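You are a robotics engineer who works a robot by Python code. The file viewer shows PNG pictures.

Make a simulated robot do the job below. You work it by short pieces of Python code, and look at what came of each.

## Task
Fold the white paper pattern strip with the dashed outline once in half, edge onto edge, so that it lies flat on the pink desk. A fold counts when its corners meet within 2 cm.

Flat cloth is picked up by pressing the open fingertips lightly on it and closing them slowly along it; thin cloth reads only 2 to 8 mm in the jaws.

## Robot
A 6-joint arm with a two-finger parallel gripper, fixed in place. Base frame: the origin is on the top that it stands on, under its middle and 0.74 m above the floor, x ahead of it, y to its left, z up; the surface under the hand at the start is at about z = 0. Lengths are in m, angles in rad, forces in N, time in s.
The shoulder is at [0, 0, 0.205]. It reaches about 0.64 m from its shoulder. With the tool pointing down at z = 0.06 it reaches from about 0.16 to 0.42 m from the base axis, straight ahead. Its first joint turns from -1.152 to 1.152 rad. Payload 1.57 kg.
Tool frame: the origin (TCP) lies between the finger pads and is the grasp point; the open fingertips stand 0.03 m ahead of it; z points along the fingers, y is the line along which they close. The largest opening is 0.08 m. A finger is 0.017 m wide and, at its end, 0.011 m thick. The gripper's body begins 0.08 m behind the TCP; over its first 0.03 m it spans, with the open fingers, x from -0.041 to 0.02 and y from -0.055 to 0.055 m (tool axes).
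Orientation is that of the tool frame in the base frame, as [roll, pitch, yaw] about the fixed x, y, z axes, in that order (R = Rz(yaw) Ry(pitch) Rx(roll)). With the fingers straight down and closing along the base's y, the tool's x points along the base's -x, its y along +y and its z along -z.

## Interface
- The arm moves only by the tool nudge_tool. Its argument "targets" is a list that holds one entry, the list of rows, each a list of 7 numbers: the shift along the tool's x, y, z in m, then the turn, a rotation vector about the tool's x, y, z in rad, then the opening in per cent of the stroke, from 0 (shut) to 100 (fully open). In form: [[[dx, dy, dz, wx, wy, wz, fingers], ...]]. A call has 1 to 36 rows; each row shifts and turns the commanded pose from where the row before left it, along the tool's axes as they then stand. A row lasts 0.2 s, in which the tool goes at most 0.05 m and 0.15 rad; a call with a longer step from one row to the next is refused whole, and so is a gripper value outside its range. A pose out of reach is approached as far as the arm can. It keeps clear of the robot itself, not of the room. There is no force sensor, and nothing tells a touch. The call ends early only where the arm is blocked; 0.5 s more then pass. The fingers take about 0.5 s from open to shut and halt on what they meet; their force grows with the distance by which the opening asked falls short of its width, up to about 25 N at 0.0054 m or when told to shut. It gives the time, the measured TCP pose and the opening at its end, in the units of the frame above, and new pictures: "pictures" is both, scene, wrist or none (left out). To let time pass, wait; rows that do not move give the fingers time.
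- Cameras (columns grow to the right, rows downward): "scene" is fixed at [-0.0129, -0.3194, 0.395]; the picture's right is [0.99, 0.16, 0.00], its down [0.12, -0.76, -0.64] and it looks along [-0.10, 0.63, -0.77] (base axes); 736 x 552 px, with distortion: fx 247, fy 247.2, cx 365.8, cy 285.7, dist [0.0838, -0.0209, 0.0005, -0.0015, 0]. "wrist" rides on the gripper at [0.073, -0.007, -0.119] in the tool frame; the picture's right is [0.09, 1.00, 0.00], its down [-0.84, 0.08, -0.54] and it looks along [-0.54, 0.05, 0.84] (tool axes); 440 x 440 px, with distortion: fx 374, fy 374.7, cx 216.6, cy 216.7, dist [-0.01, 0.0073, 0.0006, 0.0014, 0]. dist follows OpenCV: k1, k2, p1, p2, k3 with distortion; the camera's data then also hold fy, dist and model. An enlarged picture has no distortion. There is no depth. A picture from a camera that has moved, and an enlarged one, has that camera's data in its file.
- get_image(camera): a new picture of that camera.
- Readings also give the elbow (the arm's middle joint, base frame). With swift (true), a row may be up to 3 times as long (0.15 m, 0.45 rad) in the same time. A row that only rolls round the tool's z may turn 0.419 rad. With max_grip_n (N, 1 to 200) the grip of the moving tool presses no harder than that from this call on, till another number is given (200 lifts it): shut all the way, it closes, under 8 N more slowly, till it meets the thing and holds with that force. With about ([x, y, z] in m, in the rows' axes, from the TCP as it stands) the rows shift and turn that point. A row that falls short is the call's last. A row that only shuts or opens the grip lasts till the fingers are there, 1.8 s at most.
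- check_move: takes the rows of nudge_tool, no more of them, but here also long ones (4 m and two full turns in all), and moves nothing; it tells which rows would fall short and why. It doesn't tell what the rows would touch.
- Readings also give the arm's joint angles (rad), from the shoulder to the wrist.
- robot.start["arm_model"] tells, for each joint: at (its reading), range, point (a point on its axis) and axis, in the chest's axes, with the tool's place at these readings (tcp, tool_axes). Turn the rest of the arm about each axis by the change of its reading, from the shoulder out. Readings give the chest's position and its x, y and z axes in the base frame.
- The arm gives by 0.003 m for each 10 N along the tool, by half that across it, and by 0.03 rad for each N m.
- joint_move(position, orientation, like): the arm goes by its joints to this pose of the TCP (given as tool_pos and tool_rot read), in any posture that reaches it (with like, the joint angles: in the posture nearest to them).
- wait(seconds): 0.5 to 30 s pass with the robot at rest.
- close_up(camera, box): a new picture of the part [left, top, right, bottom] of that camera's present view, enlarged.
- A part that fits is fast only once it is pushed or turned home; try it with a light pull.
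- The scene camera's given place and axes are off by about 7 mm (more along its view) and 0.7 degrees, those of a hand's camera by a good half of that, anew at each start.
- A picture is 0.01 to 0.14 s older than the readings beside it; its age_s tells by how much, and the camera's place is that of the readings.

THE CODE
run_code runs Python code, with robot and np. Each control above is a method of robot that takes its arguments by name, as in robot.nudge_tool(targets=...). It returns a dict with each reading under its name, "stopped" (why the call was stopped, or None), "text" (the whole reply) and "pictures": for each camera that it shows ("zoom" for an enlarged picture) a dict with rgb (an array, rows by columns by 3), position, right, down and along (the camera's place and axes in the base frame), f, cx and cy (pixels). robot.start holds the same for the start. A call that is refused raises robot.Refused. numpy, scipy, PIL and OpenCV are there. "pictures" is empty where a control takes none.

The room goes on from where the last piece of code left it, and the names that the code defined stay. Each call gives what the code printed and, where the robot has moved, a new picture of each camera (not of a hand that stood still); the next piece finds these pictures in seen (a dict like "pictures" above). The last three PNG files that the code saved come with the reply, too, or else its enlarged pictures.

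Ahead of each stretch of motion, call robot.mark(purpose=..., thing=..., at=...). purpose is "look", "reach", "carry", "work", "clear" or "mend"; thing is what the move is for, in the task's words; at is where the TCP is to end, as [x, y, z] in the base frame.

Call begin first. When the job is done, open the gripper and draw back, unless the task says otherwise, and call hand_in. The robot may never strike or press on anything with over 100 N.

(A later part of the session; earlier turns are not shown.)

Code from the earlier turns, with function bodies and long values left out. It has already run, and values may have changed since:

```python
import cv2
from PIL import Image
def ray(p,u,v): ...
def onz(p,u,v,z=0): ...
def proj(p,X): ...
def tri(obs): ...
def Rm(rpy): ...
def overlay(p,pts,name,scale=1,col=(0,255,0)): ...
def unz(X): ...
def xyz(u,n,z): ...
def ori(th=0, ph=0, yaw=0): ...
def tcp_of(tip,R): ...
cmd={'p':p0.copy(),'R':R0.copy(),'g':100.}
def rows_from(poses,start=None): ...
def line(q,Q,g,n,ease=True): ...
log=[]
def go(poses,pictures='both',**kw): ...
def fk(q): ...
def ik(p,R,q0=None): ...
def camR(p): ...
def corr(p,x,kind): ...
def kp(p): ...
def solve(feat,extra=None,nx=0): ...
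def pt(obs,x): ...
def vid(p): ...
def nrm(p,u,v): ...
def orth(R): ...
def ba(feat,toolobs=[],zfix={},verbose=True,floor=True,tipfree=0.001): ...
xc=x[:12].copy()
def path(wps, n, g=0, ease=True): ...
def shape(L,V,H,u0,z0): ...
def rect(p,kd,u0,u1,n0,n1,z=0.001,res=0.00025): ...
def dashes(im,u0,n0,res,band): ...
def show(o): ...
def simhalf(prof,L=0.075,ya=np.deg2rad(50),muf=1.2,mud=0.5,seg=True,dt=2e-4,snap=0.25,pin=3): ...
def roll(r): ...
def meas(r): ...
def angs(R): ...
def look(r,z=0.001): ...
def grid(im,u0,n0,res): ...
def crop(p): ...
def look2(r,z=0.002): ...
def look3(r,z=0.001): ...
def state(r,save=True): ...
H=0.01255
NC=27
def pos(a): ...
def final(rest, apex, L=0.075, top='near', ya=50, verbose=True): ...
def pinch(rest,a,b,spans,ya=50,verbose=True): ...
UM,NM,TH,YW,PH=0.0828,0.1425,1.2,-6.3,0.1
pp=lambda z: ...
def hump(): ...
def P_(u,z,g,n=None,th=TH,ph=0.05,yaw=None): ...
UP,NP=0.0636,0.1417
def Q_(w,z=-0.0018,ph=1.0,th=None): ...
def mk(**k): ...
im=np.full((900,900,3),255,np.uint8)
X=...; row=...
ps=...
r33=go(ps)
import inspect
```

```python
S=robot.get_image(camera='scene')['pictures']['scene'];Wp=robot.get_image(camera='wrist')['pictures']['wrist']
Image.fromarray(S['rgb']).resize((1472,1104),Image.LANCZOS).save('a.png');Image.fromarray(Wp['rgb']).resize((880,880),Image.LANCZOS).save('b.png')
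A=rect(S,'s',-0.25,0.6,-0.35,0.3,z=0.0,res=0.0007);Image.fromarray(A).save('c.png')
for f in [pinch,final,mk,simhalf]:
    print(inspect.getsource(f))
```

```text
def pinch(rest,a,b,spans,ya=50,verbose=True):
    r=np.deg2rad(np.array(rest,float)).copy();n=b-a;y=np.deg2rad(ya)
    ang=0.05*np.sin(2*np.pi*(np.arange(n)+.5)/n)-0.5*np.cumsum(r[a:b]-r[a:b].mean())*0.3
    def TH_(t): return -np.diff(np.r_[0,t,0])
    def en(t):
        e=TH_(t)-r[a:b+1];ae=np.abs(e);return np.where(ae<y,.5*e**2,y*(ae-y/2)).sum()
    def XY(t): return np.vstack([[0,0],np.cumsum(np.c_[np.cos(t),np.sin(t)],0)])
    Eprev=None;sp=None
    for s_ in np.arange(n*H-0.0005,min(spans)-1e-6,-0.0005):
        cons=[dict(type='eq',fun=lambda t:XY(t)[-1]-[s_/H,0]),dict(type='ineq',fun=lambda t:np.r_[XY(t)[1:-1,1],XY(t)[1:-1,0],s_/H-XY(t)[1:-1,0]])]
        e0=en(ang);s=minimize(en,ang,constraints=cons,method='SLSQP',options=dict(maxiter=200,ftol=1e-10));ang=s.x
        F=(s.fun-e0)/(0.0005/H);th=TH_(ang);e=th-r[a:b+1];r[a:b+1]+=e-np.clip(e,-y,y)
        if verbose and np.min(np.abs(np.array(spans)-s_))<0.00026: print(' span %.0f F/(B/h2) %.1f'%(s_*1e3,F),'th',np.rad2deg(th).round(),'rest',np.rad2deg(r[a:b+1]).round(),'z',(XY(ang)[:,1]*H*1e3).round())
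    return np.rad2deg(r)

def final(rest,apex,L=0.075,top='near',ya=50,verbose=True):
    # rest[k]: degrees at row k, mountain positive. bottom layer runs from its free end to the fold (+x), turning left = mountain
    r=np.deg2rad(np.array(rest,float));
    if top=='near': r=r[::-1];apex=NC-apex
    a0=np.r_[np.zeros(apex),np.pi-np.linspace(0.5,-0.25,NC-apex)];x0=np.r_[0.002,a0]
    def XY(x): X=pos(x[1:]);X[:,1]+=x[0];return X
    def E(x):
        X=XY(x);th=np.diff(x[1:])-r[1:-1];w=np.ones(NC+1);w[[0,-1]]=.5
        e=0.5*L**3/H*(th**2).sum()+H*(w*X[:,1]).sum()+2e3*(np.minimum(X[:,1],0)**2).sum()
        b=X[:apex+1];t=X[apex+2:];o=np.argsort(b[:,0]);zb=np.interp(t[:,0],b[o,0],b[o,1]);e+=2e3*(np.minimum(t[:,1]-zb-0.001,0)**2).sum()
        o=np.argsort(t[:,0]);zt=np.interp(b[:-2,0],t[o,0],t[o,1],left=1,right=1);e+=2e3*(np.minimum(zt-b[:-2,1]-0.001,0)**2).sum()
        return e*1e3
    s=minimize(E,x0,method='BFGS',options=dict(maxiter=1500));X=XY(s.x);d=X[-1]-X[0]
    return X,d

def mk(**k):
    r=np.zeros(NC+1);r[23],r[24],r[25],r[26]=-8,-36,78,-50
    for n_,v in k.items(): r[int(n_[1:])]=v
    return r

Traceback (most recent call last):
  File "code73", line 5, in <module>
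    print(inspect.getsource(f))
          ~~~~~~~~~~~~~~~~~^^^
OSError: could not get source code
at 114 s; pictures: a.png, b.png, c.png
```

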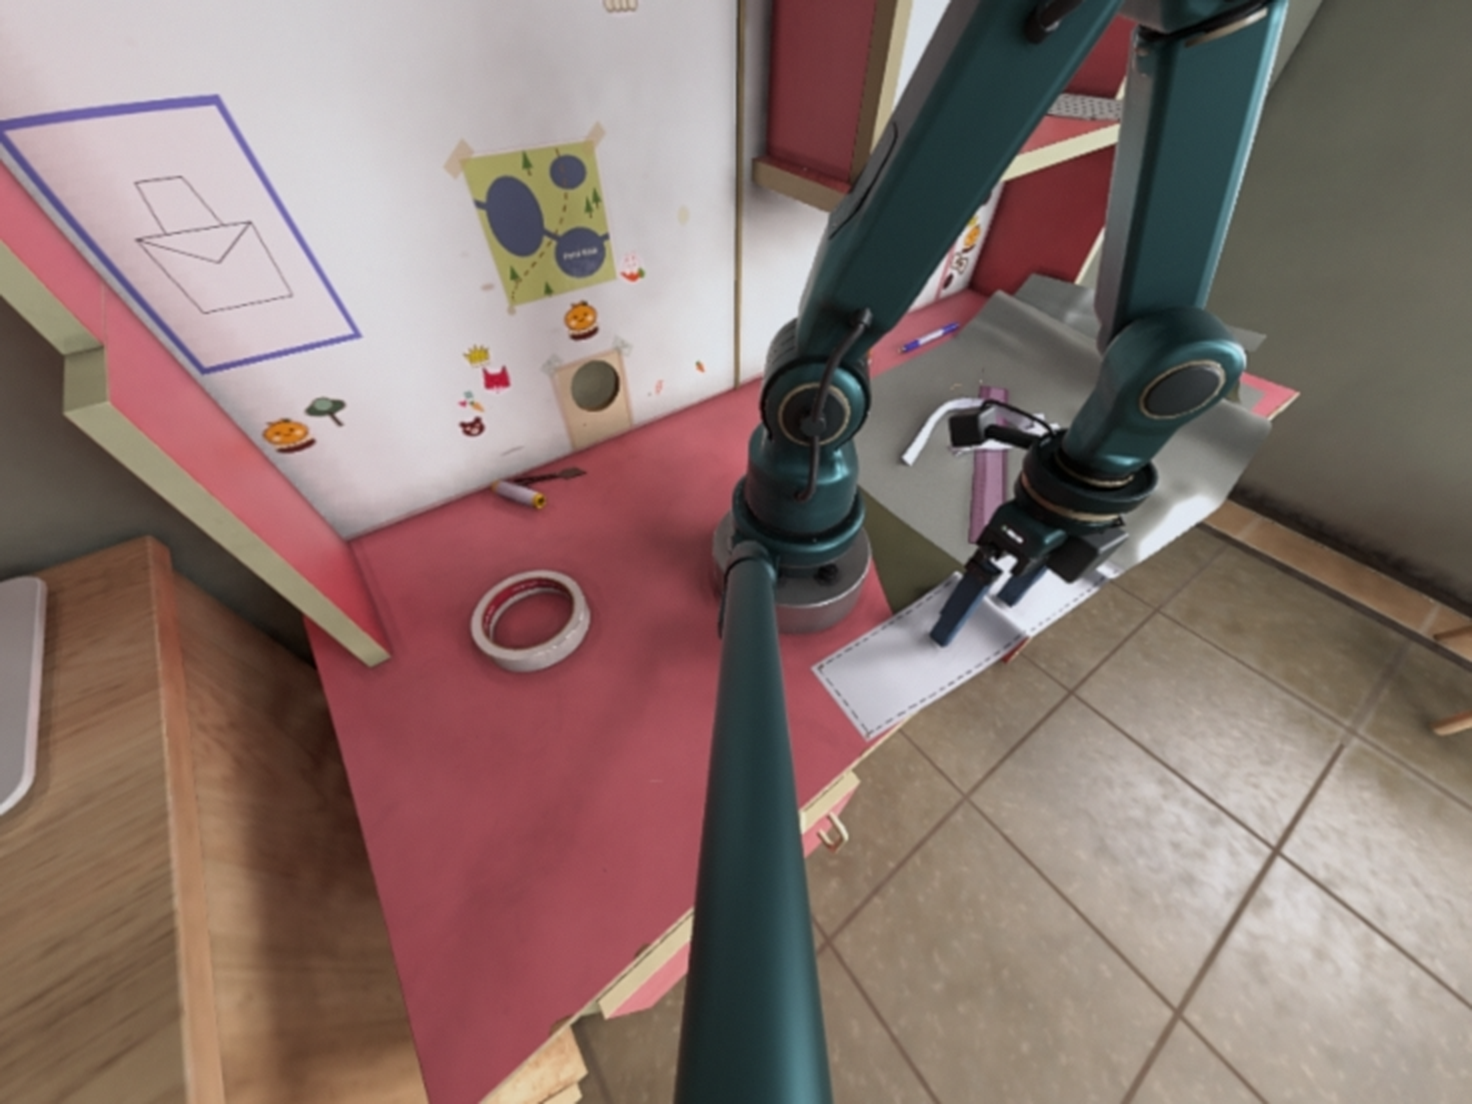

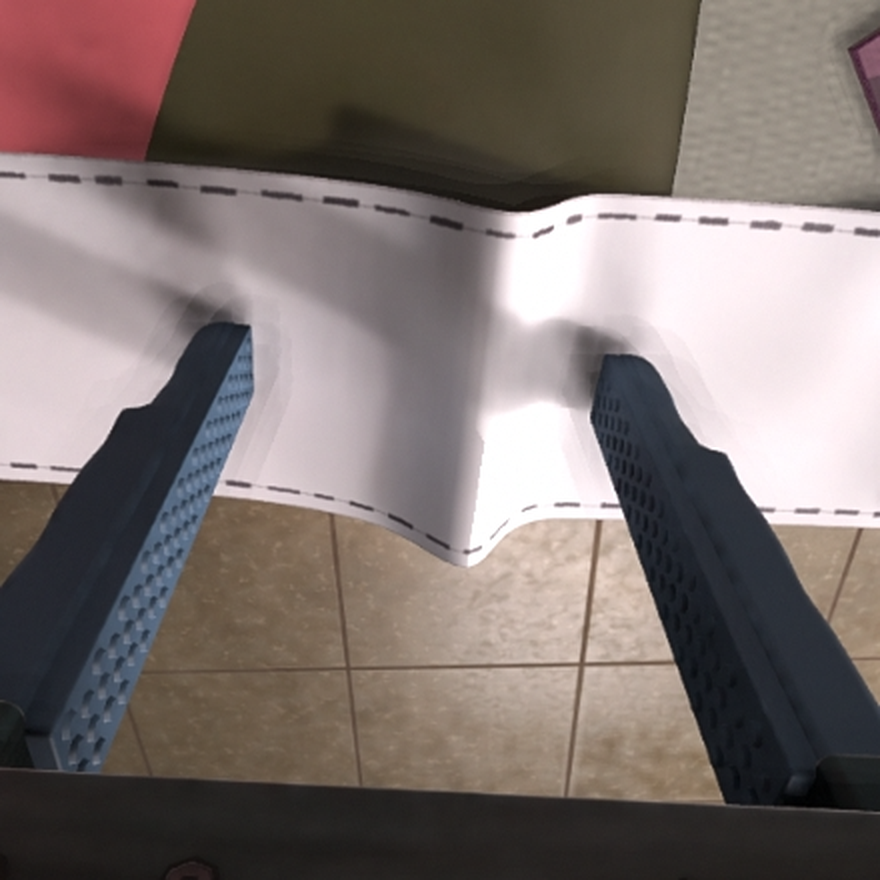

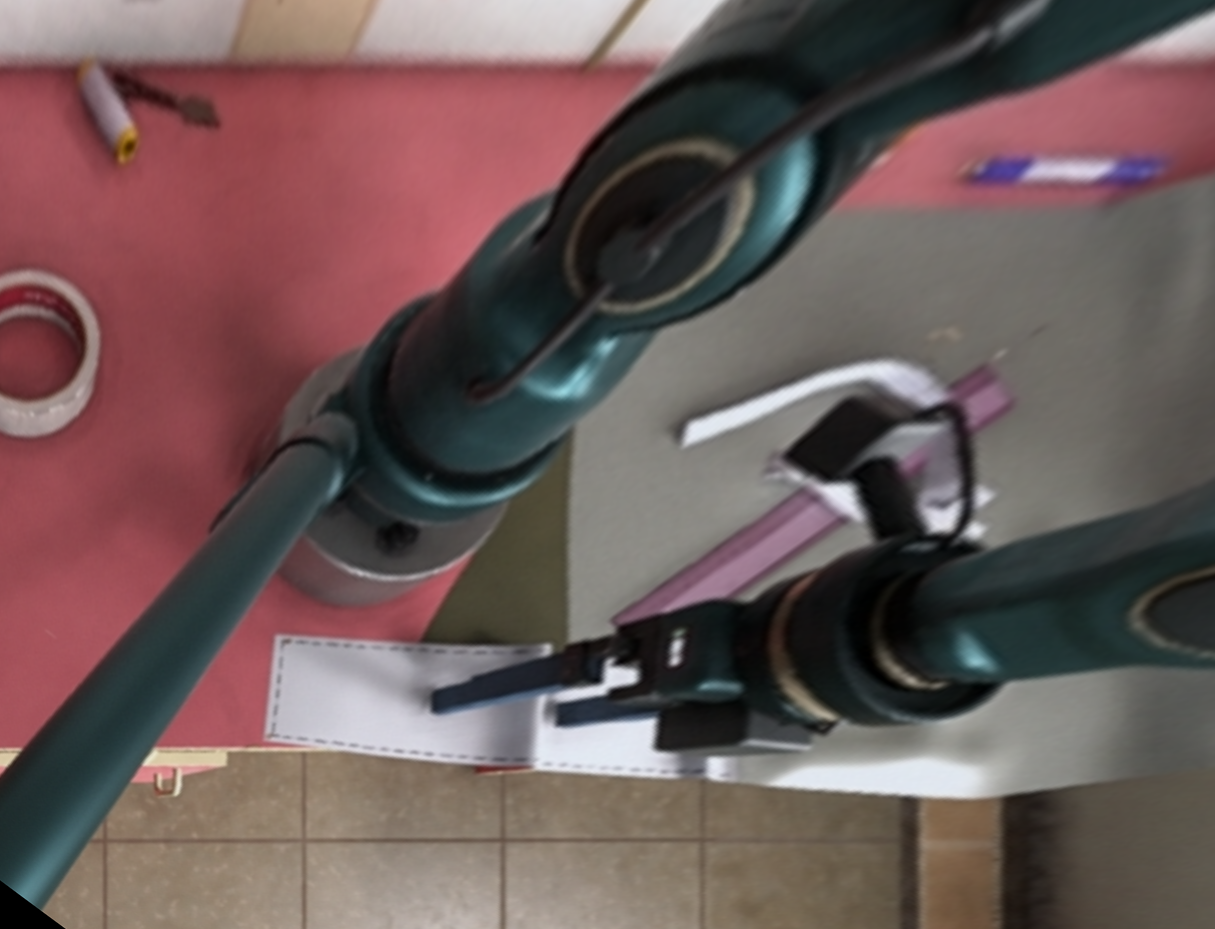

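```python
UP=0.0600;NP=0.1415
q0=np.array(log[-1]['joint angles'])
for w in (0.0747,0.06,0.045,0.033,0.025,0.015,0.008,0.0):
    for th in (1.2,2,2.5,3,3.5):
        p,R,g=Q_(w,th=th)
        q=ik(p,R,q0)
        q=q[0] if isinstance(q,tuple) else q
        print(w,th,round(float(q[3]),3),end=' | ')
    print()
pinch(mk(r14=82,r16=-40,r12=-15),10,16,[0.06,0.05,0.04,0.03,0.02,0.012,0.008]);
pinch(mk(r14=82,r16=-40,r12=-15),9,17,[0.06,0.05,0.04,0.03,0.02,0.012,0.008]);
```

```text
0.0747 1.2 2.504 | 0.0747 2 2.484 | 0.0747 2.5 2.472 | 0.0747 3 2.46 | 0.0747 3.5 2.449 | 
0.06 1.2 2.527 | 0.06 2 2.507 | 0.06 2.5 2.495 | 0.06 3 2.483 | 0.06 3.5 2.471 | 
0.045 1.2 2.549 | 0.045 2 2.529 | 0.045 2.5 2.517 | 0.045 3 2.505 | 0.045 3.5 2.493 | 
0.033 1.2 2.566 | 0.033 2 2.546 | 0.033 2.5 2.534 | 0.033 3 2.521 | 0.033 3.5 2.509 | 
0.025 1.2 2.577 | 0.025 2 2.557 | 0.025 2.5 2.544 | 0.025 3 2.532 | 0.025 3.5 2.52 | 
0.015 1.2 2.59 | 0.015 2 2.57 | 0.015 2.5 2.557 | 0.015 3 2.545 | 0.015 3.5 2.533 | 
0.008 1.2 2.599 | 0.008 2 2.578 | 0.008 2.5 2.566 | 0.008 3 2.554 | 0.008 3.5 2.541 | 
0.0 1.2 2.608 | 0.0 2 2.588 | 0.0 2.5 2.575 | 0.0 3 2.563 | 0.0 3.5 2.551 | 
 span 60 F/(B/h2) 0.3 th [-11.  -8. -18.   6.  84.   0. -54.] rest [  0.   0. -15.   0.  70.   0. -40.] z [ 0.  2.  6. 14. 20. 10.  0.]
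 span 50 F/(B/h2) 0.6 th [-18. -12. -14.  20. 100.  -2. -74.] rest [  0.   0. -15.   0.  70.   0. -40.] z [ 0.  4. 10. 19. 24. 12.  0.]
 span 40 F/(B/h2) 1.1 th [-32. -18.   2.  49.  93.  -9. -85.] rest [  0.   0. -15.   0.  70.   0. -40.] z [ 0.  7. 16. 25. 25. 13. -0.]
 span 30 F/(B/h2) 0.9 th [-38. -28.  -7. 102.  69. -17. -81.] rest [  0.   0. -15.  52.  70.   0. -40.] z [ 0.  8. 19. 31. 25. 12. -0.]
 span 20 F/(B/h2) 0.8 th [-40. -41. -16. 137.  59. -19. -80.] rest [  0.   0. -15.  87.  70.   0. -40.] z [ 0.  8. 20. 33. 25. 12. -0.]
 span 12 F/(B/h2) 0.7 th [-46. -49. -21. 156.  59. -18. -81.] rest [  0.   0. -15. 106.  70.   0. -40.] z [ 0.  9. 22. 33. 25. 12. -0.]
 span 60 F/(B/h2) 0.5 th [-25. -16.  -1.  -0.  30. 103.   6. -59. -38.] rest [  0.   0.   0. -15.   0.  70.   0. -40.   0.] z [ 0.  5. 13. 22. 30. 33. 20.  8. -0.]
 span 50 F/(B/h2) 0.6 th [-31. -19.   3.   8.  40. 105.   6. -62. -49.] rest [  0.   0.   0. -15.   0.  70.   0. -40.   0.] z [ 0.  7. 16. 25. 33. 33. 21.  9. -0.]
 span 40 F/(B/h2) 0.8 th [-41. -27.   6.  20.  73.  80.  -3. -59. -49.] rest [  0.   0.   0. -15.  23.  70.   0. -40.   0.] z [ 0.  8. 20. 31. 40. 33. 21.  9.  0.]
 span 30 F/(B/h2) 0.7 th [-27. -38. -16.   3. 121.  69.  -6. -55. -51.] rest [  0.   0.   0. -15.  71.  70.   0. -40.  -1.] z [ 0.  6. 17. 30. 42. 33. 22. 10.  0.]
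 span 20 F/(B/h2) 0.6 th [-26. -46. -28.  -5. 144.  70.  -4. -52. -53.] rest [  0.   0.   0. -15.  94.  70.   0. -40.  -3.] z [ 0.  5. 17. 30. 42. 34. 22. 10. -0.]
 span 12 F/(B/h2) 0.5 th [-29. -57. -26.  -5. 152.  73.  -3. -51. -54.] rest [  0.  -7.   0. -15. 103.  70.   0. -40.  -4.] z [ 0.  6. 19. 30. 41. 34. 22. 10.  0.]
at 114 s; pictures: none, as the robot has not moved
```

```python
def thw(w): return float(np.interp(w,[0.0,0.008,0.025,0.045,0.075],[3.3,3.0,2.3,1.5,1.2]))
def Q2(w,z=-0.0018,ph=1.0,gw=None):
    p,R,g=Q_(w,z,ph,thw(w));return (p,R,g if gw is None else gw/0.08*100)
robot.mark(purpose='work',thing='white paper pattern strip',at=list(map(float,Q2(0.045)[0])))
w0=0.0744
poses=[Q2(w0,z=0.0,ph=0.6),Q2(w0),Q2(w0)]
ws=np.linspace(w0,0.045,7)[1:]
for w in ws: poses.append(Q2(w))
r34=go(poses)
H34=hump()
```

```text
t 116.3 stopped None w 0.0455 q [0.063, 0.243, 0.0, 2.539, 0.08, 0.365, 0.756]
 tip unz [0.0822 0.144  0.0029] err [-0.0001 -0.      0.0042] rot err [ 0.0018 -0.0032  0.0019]
at 117 s; pictures: scene, wrist, 197_zoom.png, 198_zoom.png, 199_zoom.png
```

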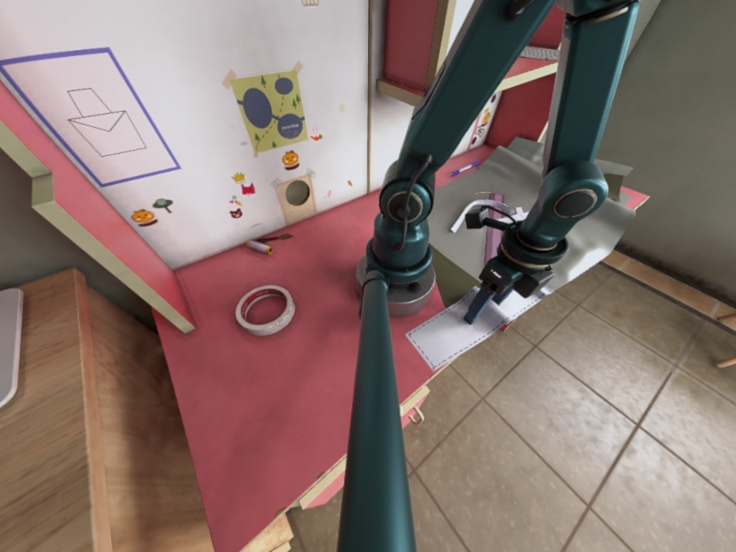

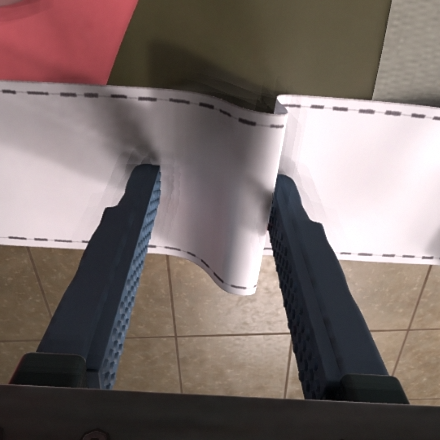

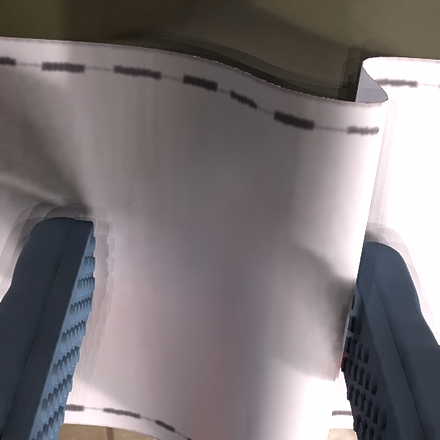

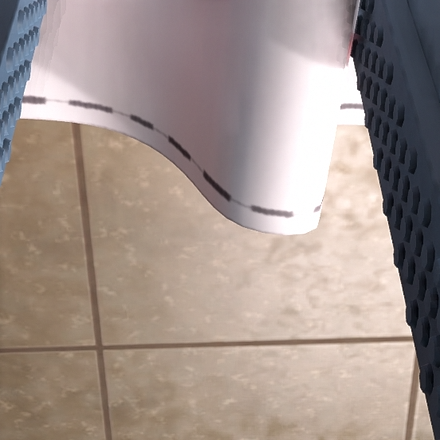

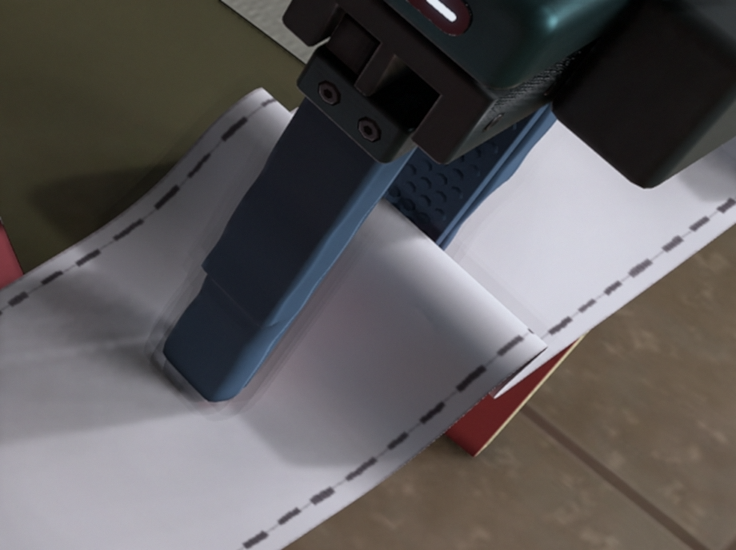

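```python
print('r33');_=look3(r33)
print('r34');Sz=look3(r34)
Wp=r34['pictures']['wrist']
# profile of the right (outer, +n) and left dashes: triangulate onto the line planes
def prof(pic,kd,px,nline):
    P=corr(pic,xc,kd);out=[]
    for p in px:
        a=onz(P,p,0.0);b=onz(P,p,0.03);a=unz(a);b=unz(b)
        f=lambda X:X[1]-nline(X[0]);t=f(a)/(f(a)-f(b));out.append(a+t*(b-a))
    return np.array(out)
```

```text
r33
[[0.0081 0.0437 0.048  0.0503 0.0614 0.0712 0.0803 0.1081 0.1324 0.1432
  0.1939 0.2041]
 [0.1708 0.1711 0.1635 0.1763 0.1784 0.1808 0.1838 0.1991 0.1847 0.1853
  0.1883 0.1889]]
[[0.0174 0.0273 0.036  0.0464 0.0574 0.0698 0.0817 0.0917 0.1027 0.1136
  0.1225 0.1375 0.1477 0.1572 0.1681 0.1788 0.1852 0.1891]
 [0.1015 0.1024 0.1029 0.1038 0.1054 0.1067 0.1083 0.1102 0.113  0.1155
  0.1152 0.1124 0.1129 0.1138 0.1148 0.1156 0.1111 0.1167]]
[[-0.0616 -0.0505 -0.0399 -0.0275 -0.0148 -0.0043  0.006   0.0174  0.0274
   0.0376  0.0473  0.0595  0.0716  0.0837  0.0982  0.109   0.1126  0.1268
   0.1364  0.1458  0.1561  0.1684  0.1789  0.1889  0.1997  0.2129  0.2303]
 [ 0.166   0.1668  0.1679  0.1695  0.171   0.1725  0.1739  0.1749  0.1763
   0.1771  0.1783  0.1794  0.1801  0.1804  0.1802  0.1853  0.1804  0.1841
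   0.1847  0.1854  0.1861  0.1868  0.1874  0.1883  0.1885  0.1882  0.1912]]
[[-0.0408 -0.0301 -0.0193 -0.0089  0.0008  0.0121  0.024   0.0331  0.0436
   0.0548  0.0686  0.0833  0.0887  0.0969  0.113   0.1266  0.1326  0.1551
   0.1618  0.1898  0.228 ]
 [ 0.1006  0.1013  0.1019  0.1027  0.1034  0.1041  0.1048  0.1052  0.1059
   0.1072  0.1076  0.1069  0.1017  0.1054  0.1034  0.103   0.1091  0.0973
   0.1108  0.0961  0.1235]]
[0.0979 0.1455 0.0035] [ 1.18  0.18 -6.37]
r34
[[0.0073 0.0501 0.0521 0.0596 0.0688 0.0854 0.0923 0.1066 0.146  0.156
  0.1681 0.1784 0.1882]
 [0.171  0.1757 0.1564 0.1773 0.1812 0.2056 0.2036 0.179  0.1832 0.1842
  0.1853 0.1861 0.1873]]
[[0.0025 0.0134 0.0252 0.0342 0.0446 0.0557 0.0684 0.0791 0.0863 0.0952
  0.1019 0.1074 0.1083 0.1114 0.1232 0.1326 0.1431 0.1435 0.1544 0.1648]
 [0.1007 0.1016 0.1025 0.103  0.1037 0.105  0.1062 0.1084 0.1114 0.1154
  0.1104 0.1174 0.1042 0.1101 0.1099 0.1109 0.107  0.1122 0.1132 0.1145]]
[[-0.0616 -0.0506 -0.0399 -0.0275 -0.0148 -0.0043  0.006   0.0174  0.0274
   0.0376  0.0473  0.0596  0.0716  0.0837  0.0982  0.1087  0.1126  0.1269
   0.1364  0.1458  0.156   0.1684  0.1789  0.1889  0.1997  0.2129  0.2303
   0.2607]
 [ 0.166   0.1668  0.1679  0.1695  0.171   0.1725  0.1739  0.1749  0.1763
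   0.1771  0.1783  0.1794  0.1801  0.1804  0.1802  0.1853  0.1804  0.1841
   0.1847  0.1854  0.1861  0.1868  0.1874  0.1883  0.1885  0.1882  0.1912
   0.1557]]
[[-0.0407 -0.0301 -0.0193 -0.0088  0.0009  0.0121  0.024   0.0331  0.0436
   0.0548  0.0686  0.0833  0.0887  0.0968  0.113   0.1266  0.1329  0.1549
   0.1899  0.2282  0.2314]
 [ 0.1006  0.1013  0.1019  0.1027  0.1034  0.1041  0.1048  0.1052  0.1059
   0.1072  0.1076  0.1069  0.1017  0.1055  0.1034  0.103   0.1091  0.0973
   0.096   0.1235  0.102 ]]
[0.0815 0.144  0.0021] [ 1.39  0.89 -6.44]
at 117 s; pictures: e.png, f.png
```

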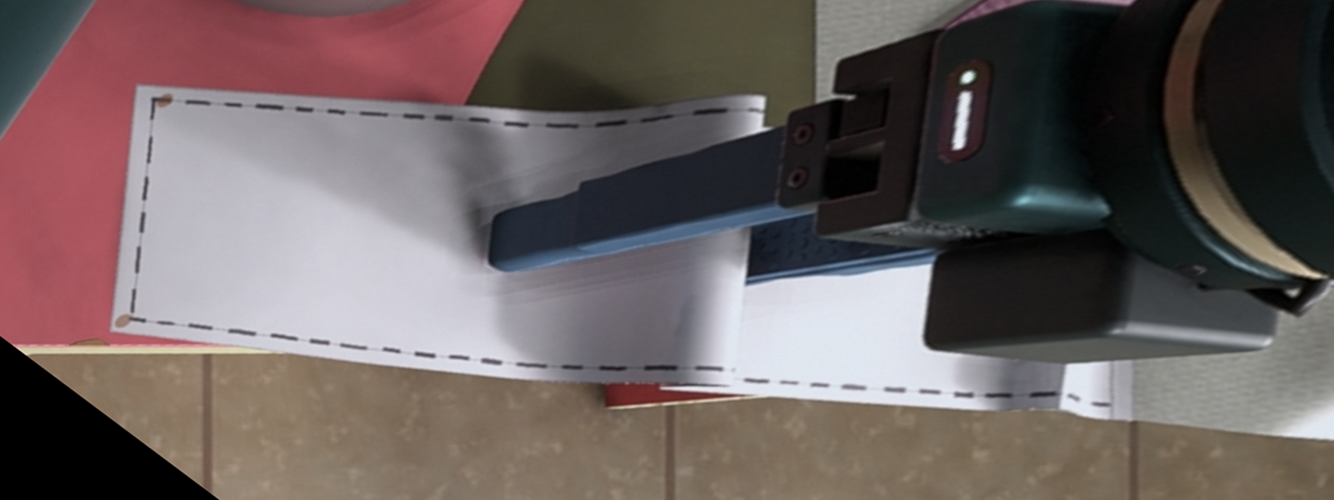

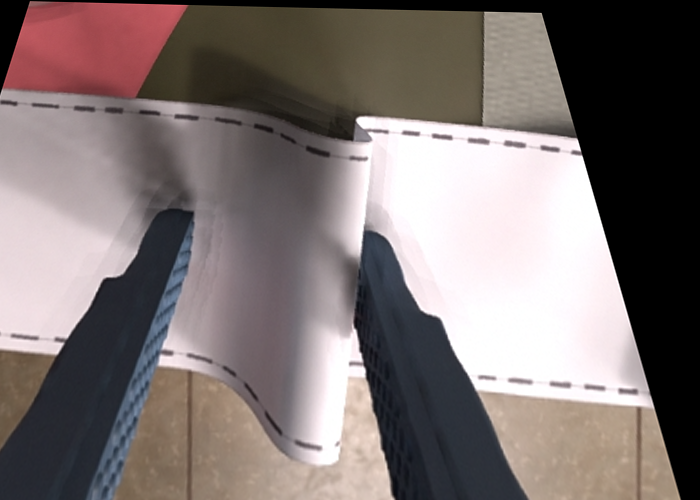

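```python
UP=0.0603
robot.mark(purpose='work',thing='white paper pattern strip',at=list(map(float,Q2(0.024)[0])))
poses=[Q2(w) for w in np.linspace(0.045,0.024,6)[1:]]
r35=go(poses)
H35=hump()
```

```text
t 119.1 stopped None w 0.0241 q [0.117, 0.239, 0.0, 2.546, 0.094, 0.375, 0.684]
 tip unz [0.0726 0.1436 0.0017] err [0.0005 0.0007 0.0032] rot err [ 0.0048 -0.0039  0.0011]
at 119 s; pictures: scene, wrist, 204_zoom.png, 205_zoom.png, 206_zoom.png
```

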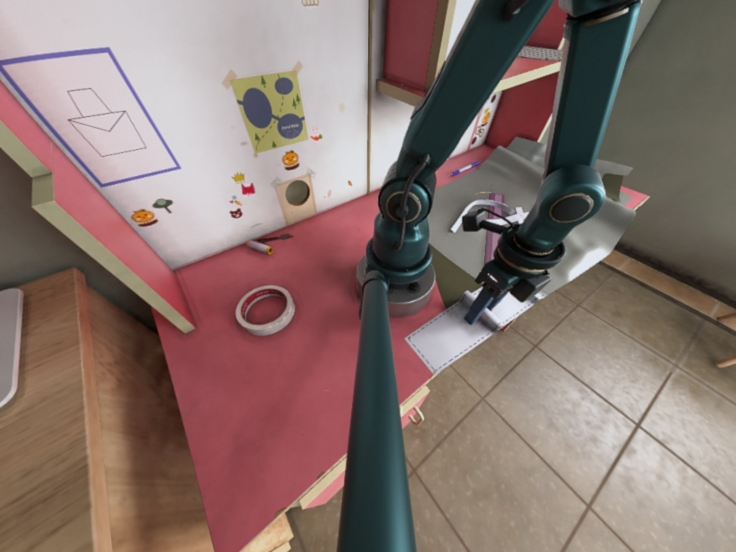

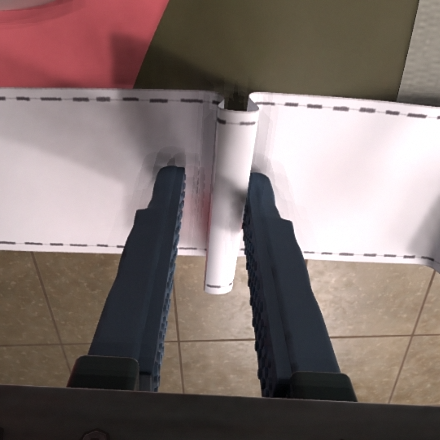

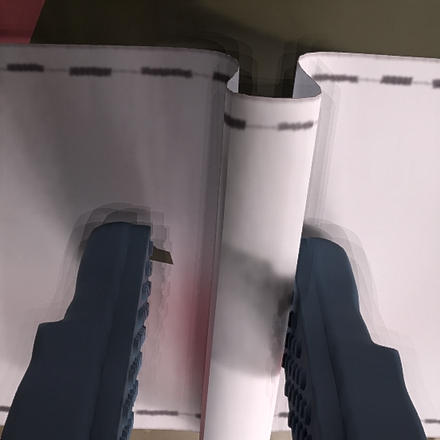

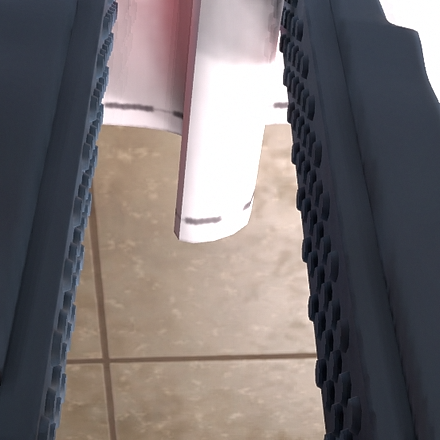

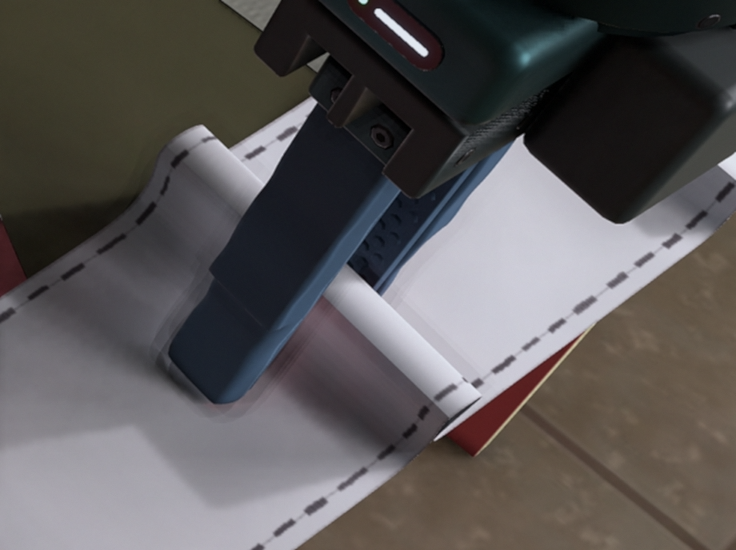

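```python
Sz=look3(r35)
a=robot.close_up(camera='wrist',box=[185,75,285,175])['pictures']['zoom'];b=robot.close_up(camera='wrist',box=[175,215,275,315])['pictures']['zoom'];c=robot.close_up(camera='scene',box=[450,280,520,340])['pictures']['zoom']
Image.fromarray(np.hstack([cv2.resize(a['rgb'],(700,700),interpolation=cv2.INTER_CUBIC),cv2.resize(b['rgb'],(700,700),interpolation=cv2.INTER_CUBIC)])).save('a.png')
Image.fromarray(cv2.resize(c['rgb'],None,fx=1.7,fy=1.7,interpolation=cv2.INTER_CUBIC)).save('b.png')
print(a['rgb'].shape,c['rgb'].shape)
```

```text
[[0.0062 0.0179 0.0262 0.0592 0.0716 0.1197 0.1287 0.1386 0.1508 0.161
  0.171  0.1812]
 [0.1749 0.1754 0.1763 0.1783 0.2039 0.1825 0.1834 0.1842 0.1851 0.1859
  0.1868 0.1883]]
[[0.0095 0.0176 0.0214 0.0302 0.0411 0.0521 0.0652 0.0748 0.0766 0.0825
  0.0875 0.0897 0.0924 0.1049 0.1143 0.1252 0.1255 0.1359 0.1465 0.1568]
 [0.105  0.1002 0.1055 0.1057 0.1059 0.1068 0.1072 0.1081 0.1161 0.1109
  0.117  0.1039 0.1096 0.1095 0.1104 0.1116 0.1066 0.1124 0.1137 0.1151]]
[[-0.065  -0.0538 -0.0435 -0.0308 -0.018  -0.0075  0.0029  0.0143  0.0243
   0.0347  0.0442  0.0559  0.0677  0.0758  0.0824  0.0878  0.0905  0.1073
   0.1169  0.1262  0.1362  0.1487  0.1588  0.1689  0.1794  0.1923  0.2096]
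 [ 0.171   0.1714  0.172   0.1732  0.1741  0.1751  0.1762  0.1767  0.1777
   0.1781  0.1789  0.1796  0.18    0.1799  0.1789  0.1838  0.1788  0.1824
   0.1829  0.1835  0.1841  0.1848  0.1854  0.1862  0.1863  0.1859  0.1888]]
[[-0.0468 -0.0362 -0.0254 -0.0147 -0.0052  0.0061  0.0182  0.0271  0.038
   0.0488  0.0623  0.0735  0.0757  0.0859  0.0953  0.1114  0.1223  0.1377
   0.1488  0.1746]
 [ 0.1047  0.105   0.1052  0.1055  0.1059  0.1061  0.1063  0.1063  0.1065
   0.1075  0.1077  0.1019  0.1068  0.1041  0.1009  0.1109  0.1118  0.0985
   0.0994  0.0985]]
[0.0723 0.1438 0.0019] [ 2.08  0.72 -6.26]
(440, 440, 3) (550, 736, 3)
at 125 s; pictures: f.png, a.png, b.png
```

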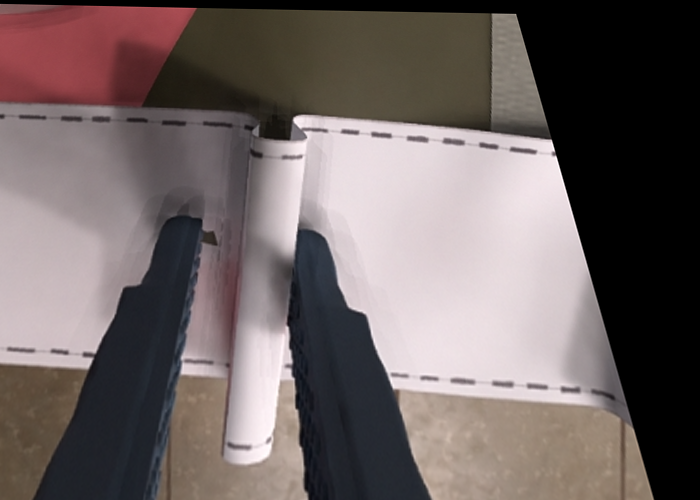

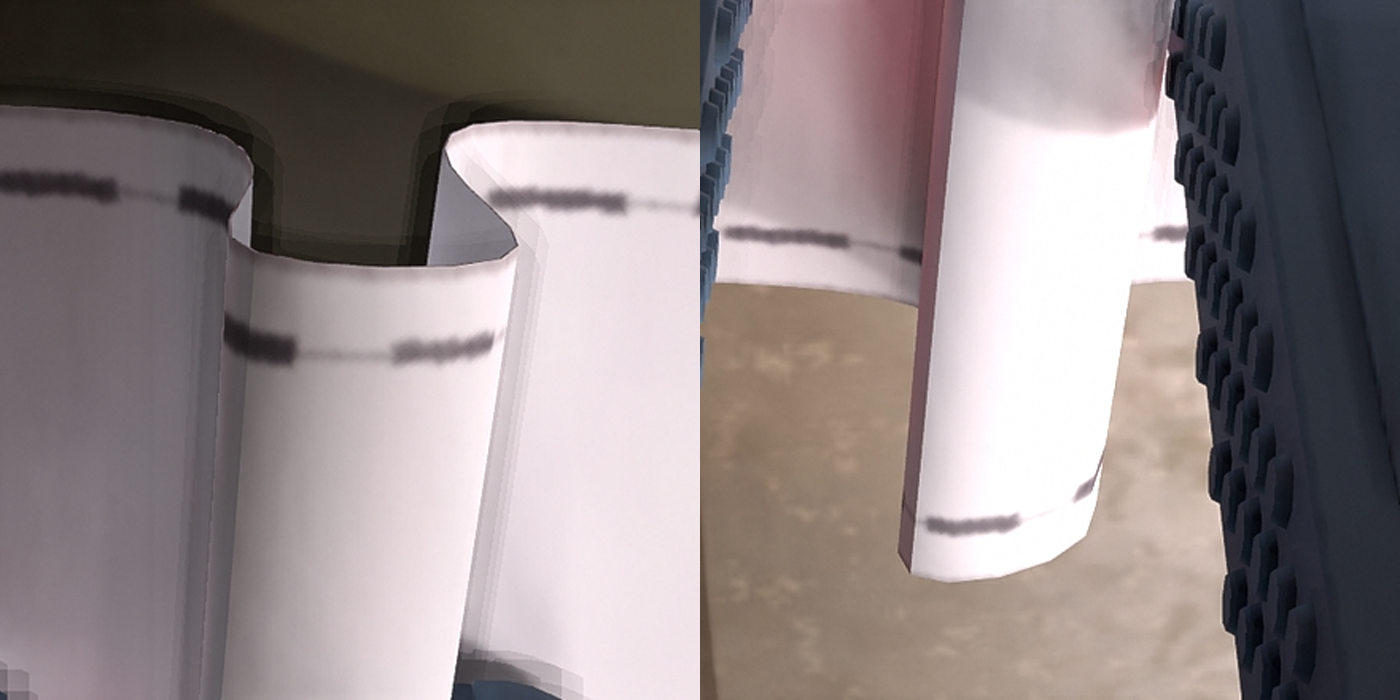

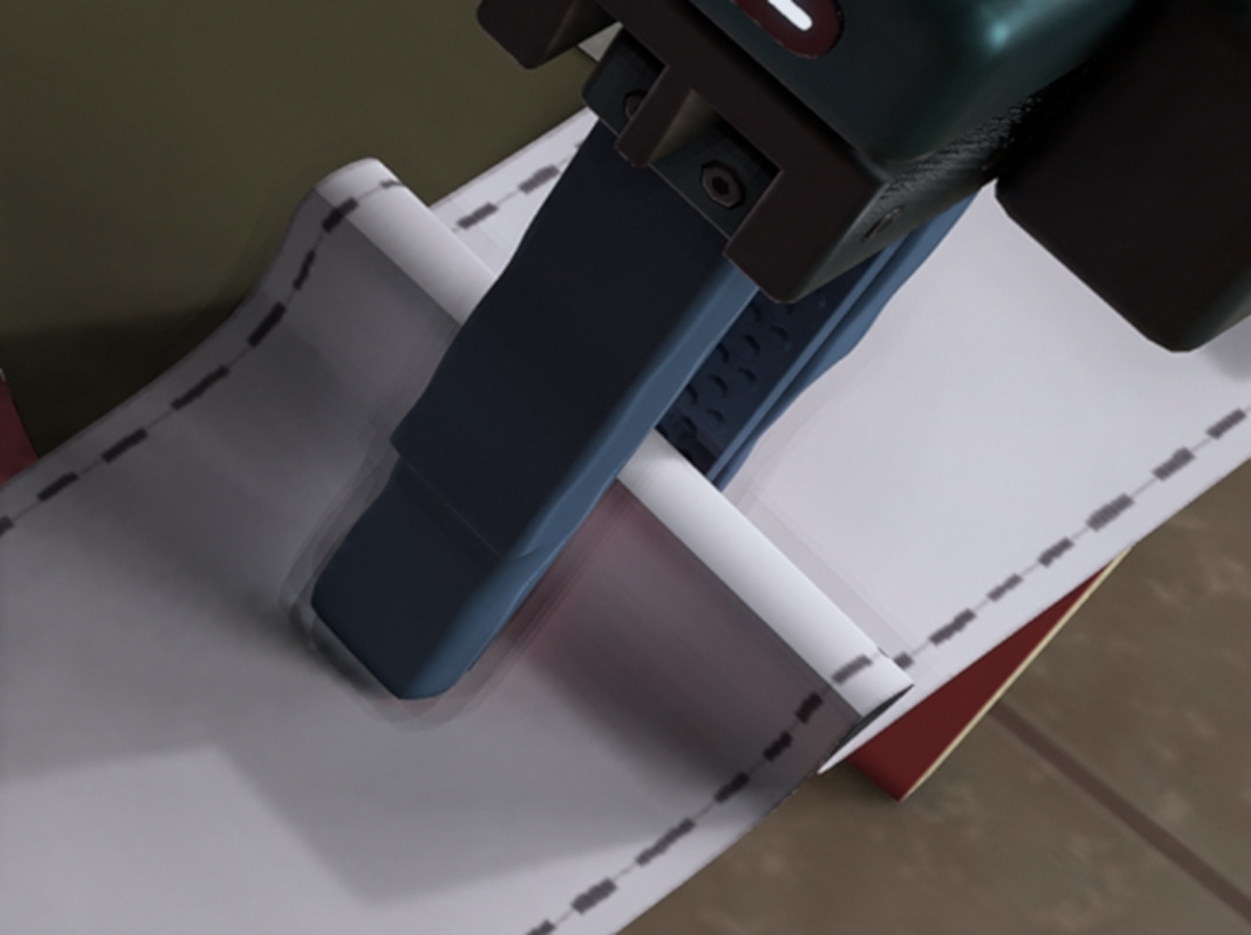

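```python
poses=[]
for up,w,z,gw in ((0.0615,0.017,-0.0018,0.016),(0.0625,0.009,-0.0018,0.008),(0.063,0.005,-0.0008,0.004),(0.0645,0.002,0.002,0.0),(0.0645,0.002,0.003,0.0),(0.0645,0.002,0.003,0.0)):
    UP=up;poses.append(Q2(w,z=z,gw=gw))
robot.mark(purpose='work',thing='white paper pattern strip',at=list(map(float,poses[-1][0])))
r36=go(poses)
a=robot.close_up(camera='wrist',box=[175,75,275,175])['pictures']['zoom'];b=robot.close_up(camera='wrist',box=[160,215,280,335])['pictures']['zoom'];c=robot.close_up(camera='scene',box=[445,280,520,340])['pictures']['zoom']
```

```text
t 126.0 stopped None w 0.0034 q [0.173, 0.227, 0.0, 2.539, 0.133, 0.407, 0.597]
 tip unz [0.0664 0.1425 0.0036] err [0.0009 0.0009 0.0004] rot err [-0.0033 -0.0003  0.0034]
at 126 s; pictures: scene, wrist, 213_zoom.png, 214_zoom.png, 215_zoom.png
```

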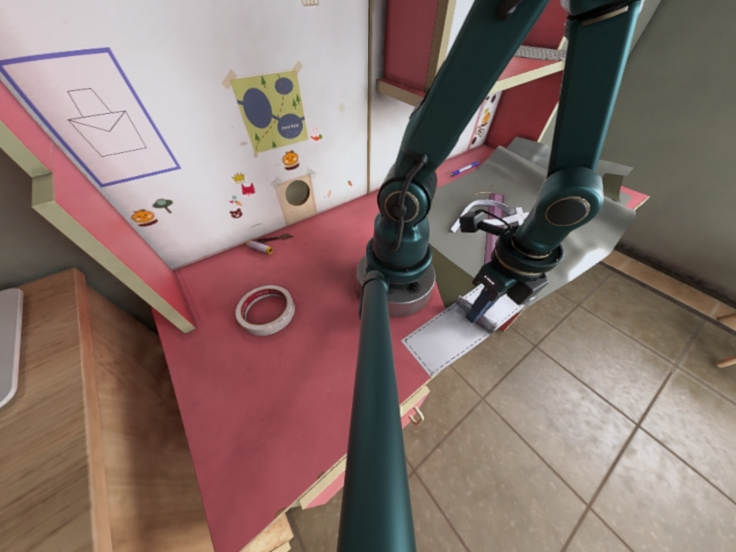

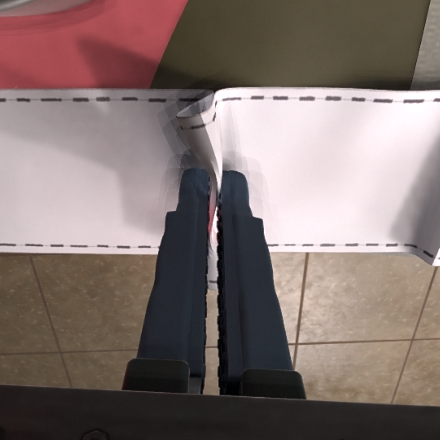

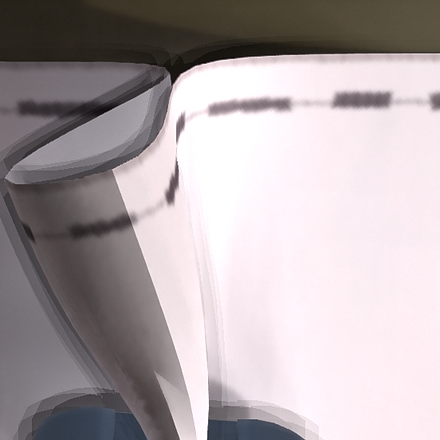

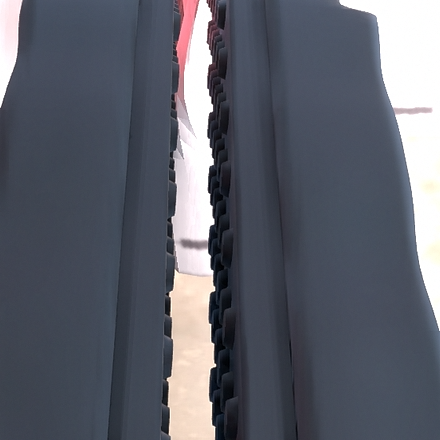

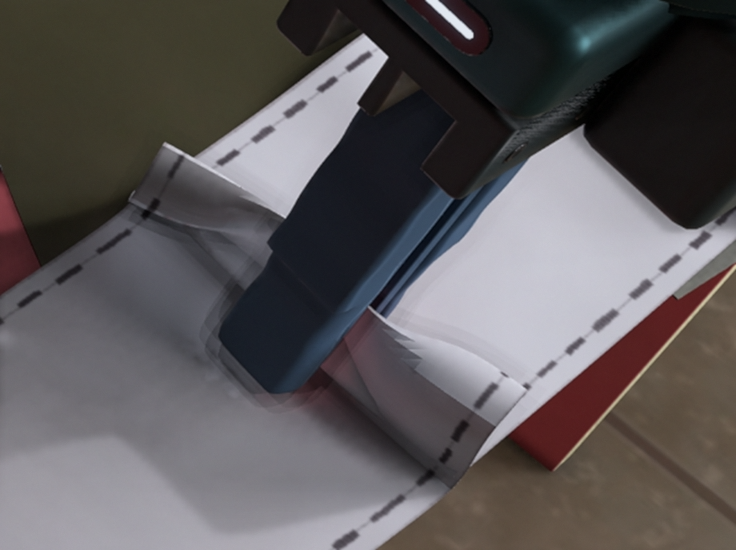

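```python
a=robot.close_up(camera='wrist',box=[160,75,250,165])['pictures']['zoom'];b=robot.close_up(camera='wrist',box=[175,170,255,310])['pictures']['zoom']
c=robot.close_up(camera='scene',box=[448,285,508,335])['pictures']['zoom']
Z36=(a,b,c)
Image.fromarray(np.hstack([cv2.resize(a['rgb'],(800,800),interpolation=cv2.INTER_CUBIC),cv2.resize(b['rgb'],(800,800),interpolation=cv2.INTER_CUBIC)])).save('a.png')
cc=np.clip((c['rgb']/255.)**0.8*1.2,0,1)*255
Image.fromarray(cv2.resize(cc.astype('uint8'),None,fx=2,fy=2,interpolation=cv2.INTER_CUBIC)).save('b.png')
Sz=look3(r36)
```

```text
[[0.0096 0.0198 0.03   0.0941 0.1024 0.1115 0.1215 0.1338 0.1441 0.1541
  0.1642]
 [0.1725 0.1735 0.1738 0.1754 0.1755 0.176  0.1764 0.1767 0.177  0.1777
  0.1784]]
[[0.0023 0.0127 0.0216 0.0324 0.0434 0.0593 0.0737 0.084  0.0933 0.1043
  0.115  0.1254 0.1357 0.1484]
 [0.102  0.1024 0.1024 0.1026 0.1034 0.1147 0.1038 0.1036 0.1039 0.1045
  0.1047 0.1053 0.1062 0.1067]]
[[-0.0715 -0.0603 -0.0498 -0.0372 -0.0244 -0.0139 -0.0038  0.0078  0.0179
   0.0281  0.0378  0.0497  0.0618  0.068   0.0751  0.0856  0.1006  0.1099
   0.12    0.1326  0.1428  0.1533  0.1634  0.2298  0.2336  0.247 ]
 [ 0.1704  0.1707  0.1713  0.1724  0.1732  0.1741  0.1751  0.1756  0.1765
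   0.1767  0.1775  0.1781  0.1784  0.1779  0.1761  0.1745  0.178   0.1782
   0.1783  0.1783  0.1782  0.1786  0.1784  0.1567  0.1599  0.1573]]
[[-0.0539 -0.0431 -0.0322 -0.0218 -0.0123 -0.001   0.0109  0.02    0.0308
   0.0416  0.0554  0.0623  0.0806  0.0916  0.1027  0.1138  0.1248  0.1357
   0.1394  0.1646  0.1973  0.2727]
 [ 0.1041  0.1043  0.1044  0.1047  0.105   0.1051  0.1053  0.1052  0.1053
   0.106   0.1062  0.1007  0.1014  0.1064  0.1068  0.1066  0.1066  0.1066
   0.0999  0.0986  0.0921  0.0908]]
[0.0656 0.1417 0.004 ] [ 3.23  1.21 -6.47]
at 126 s; pictures: b.png, e.png, f.png
```

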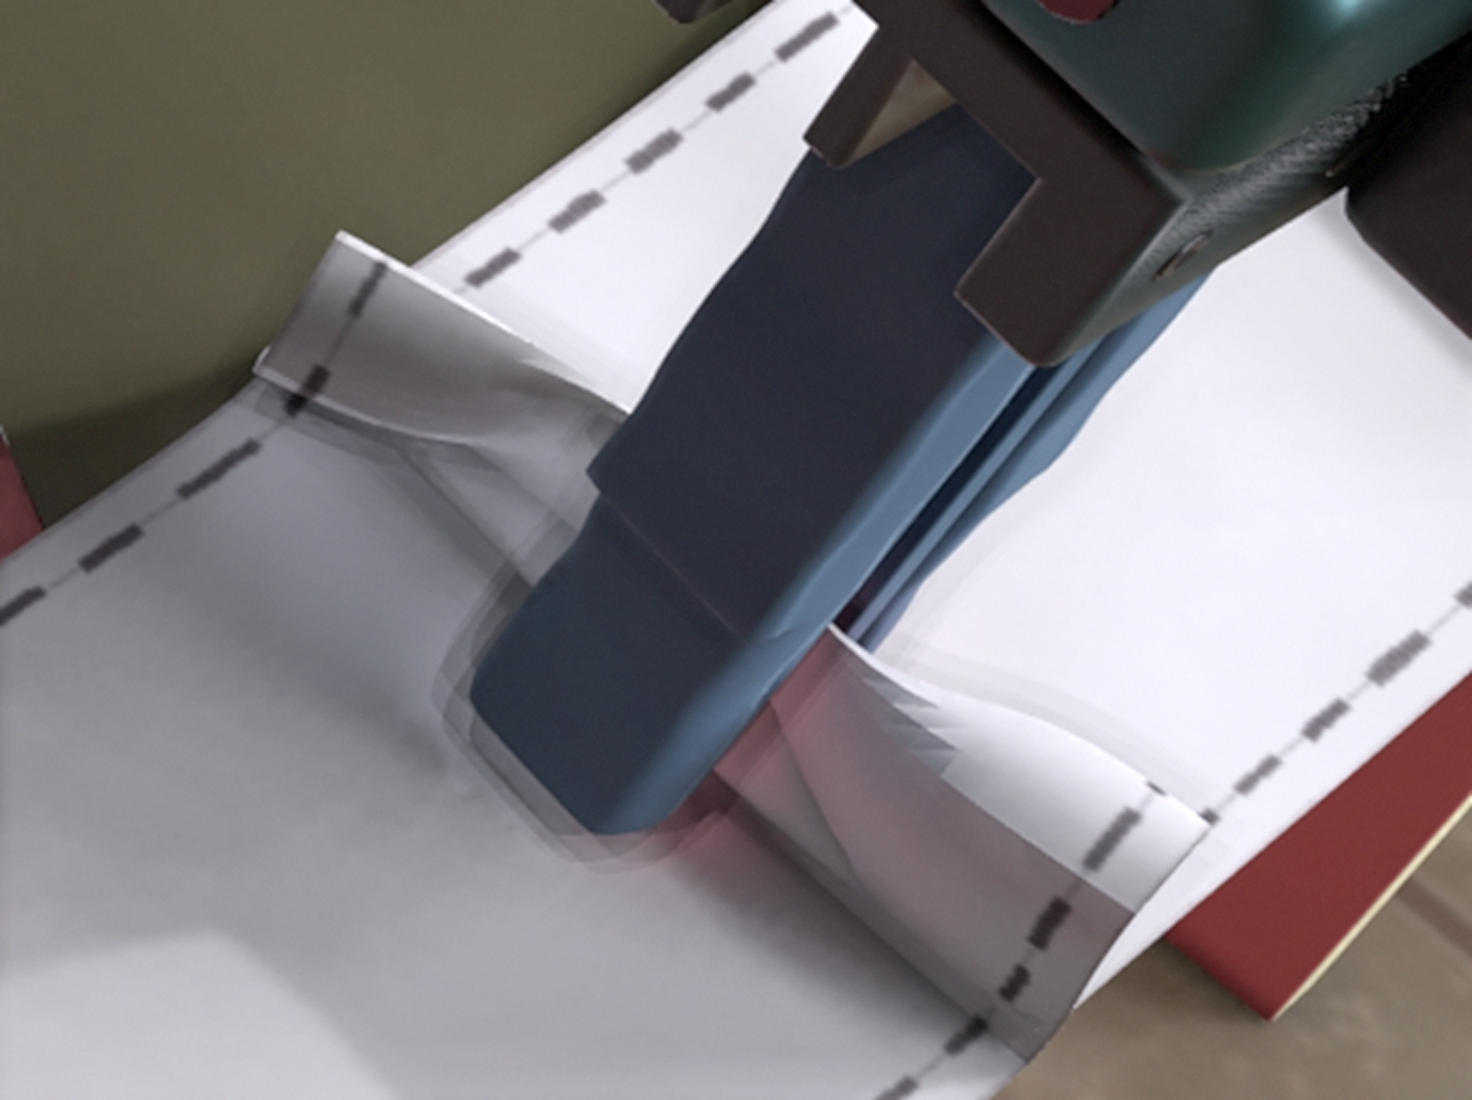

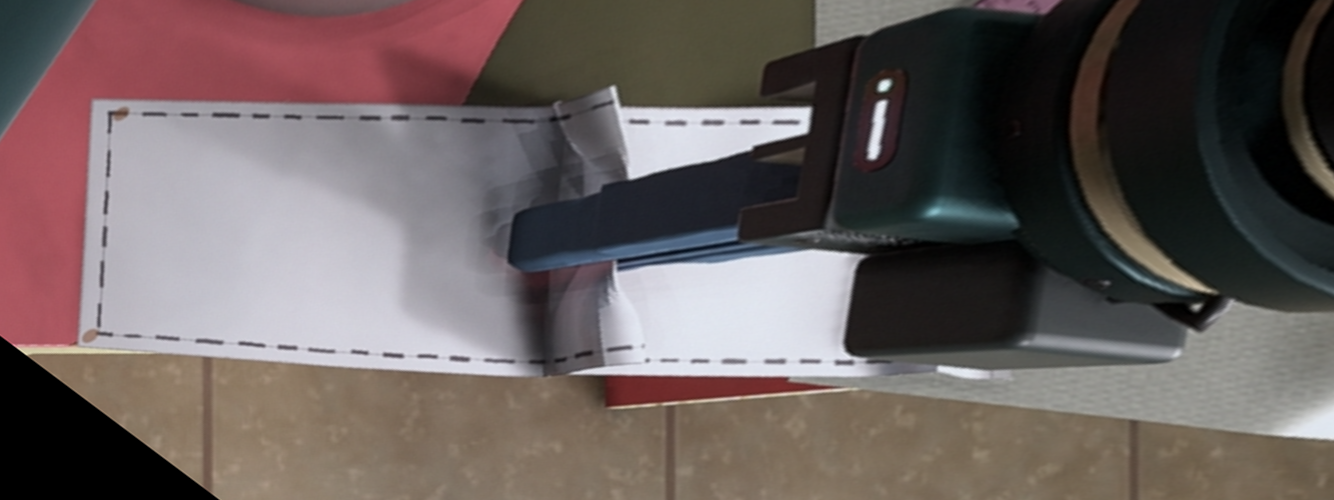

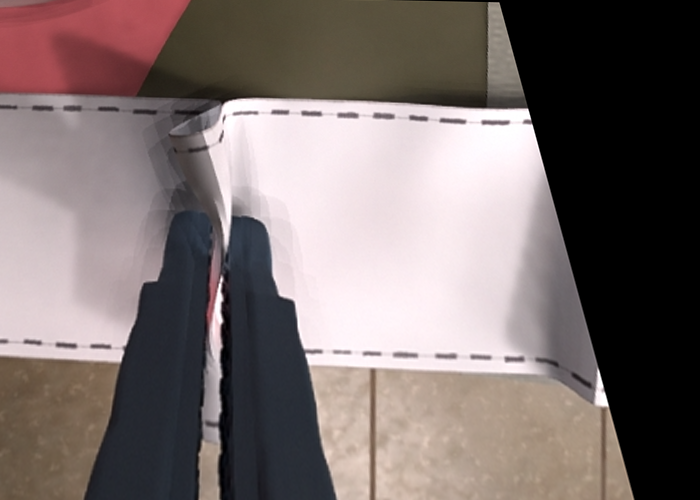

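View a.png

```text
The path a.png is not an absolute path, it should start with `/`. Maybe you meant /a.png?
```

```python
a,b,c=Z36
Image.fromarray(np.hstack([cv2.resize(a['rgb'],(800,800),interpolation=cv2.INTER_CUBIC),cv2.resize(b['rgb'],(800,800),interpolation=cv2.INTER_CUBIC)])).save('g.png')
import os;print(os.getcwd())
```

```text
/workdir/runs/start0
at 126 s; pictures: g.png
```

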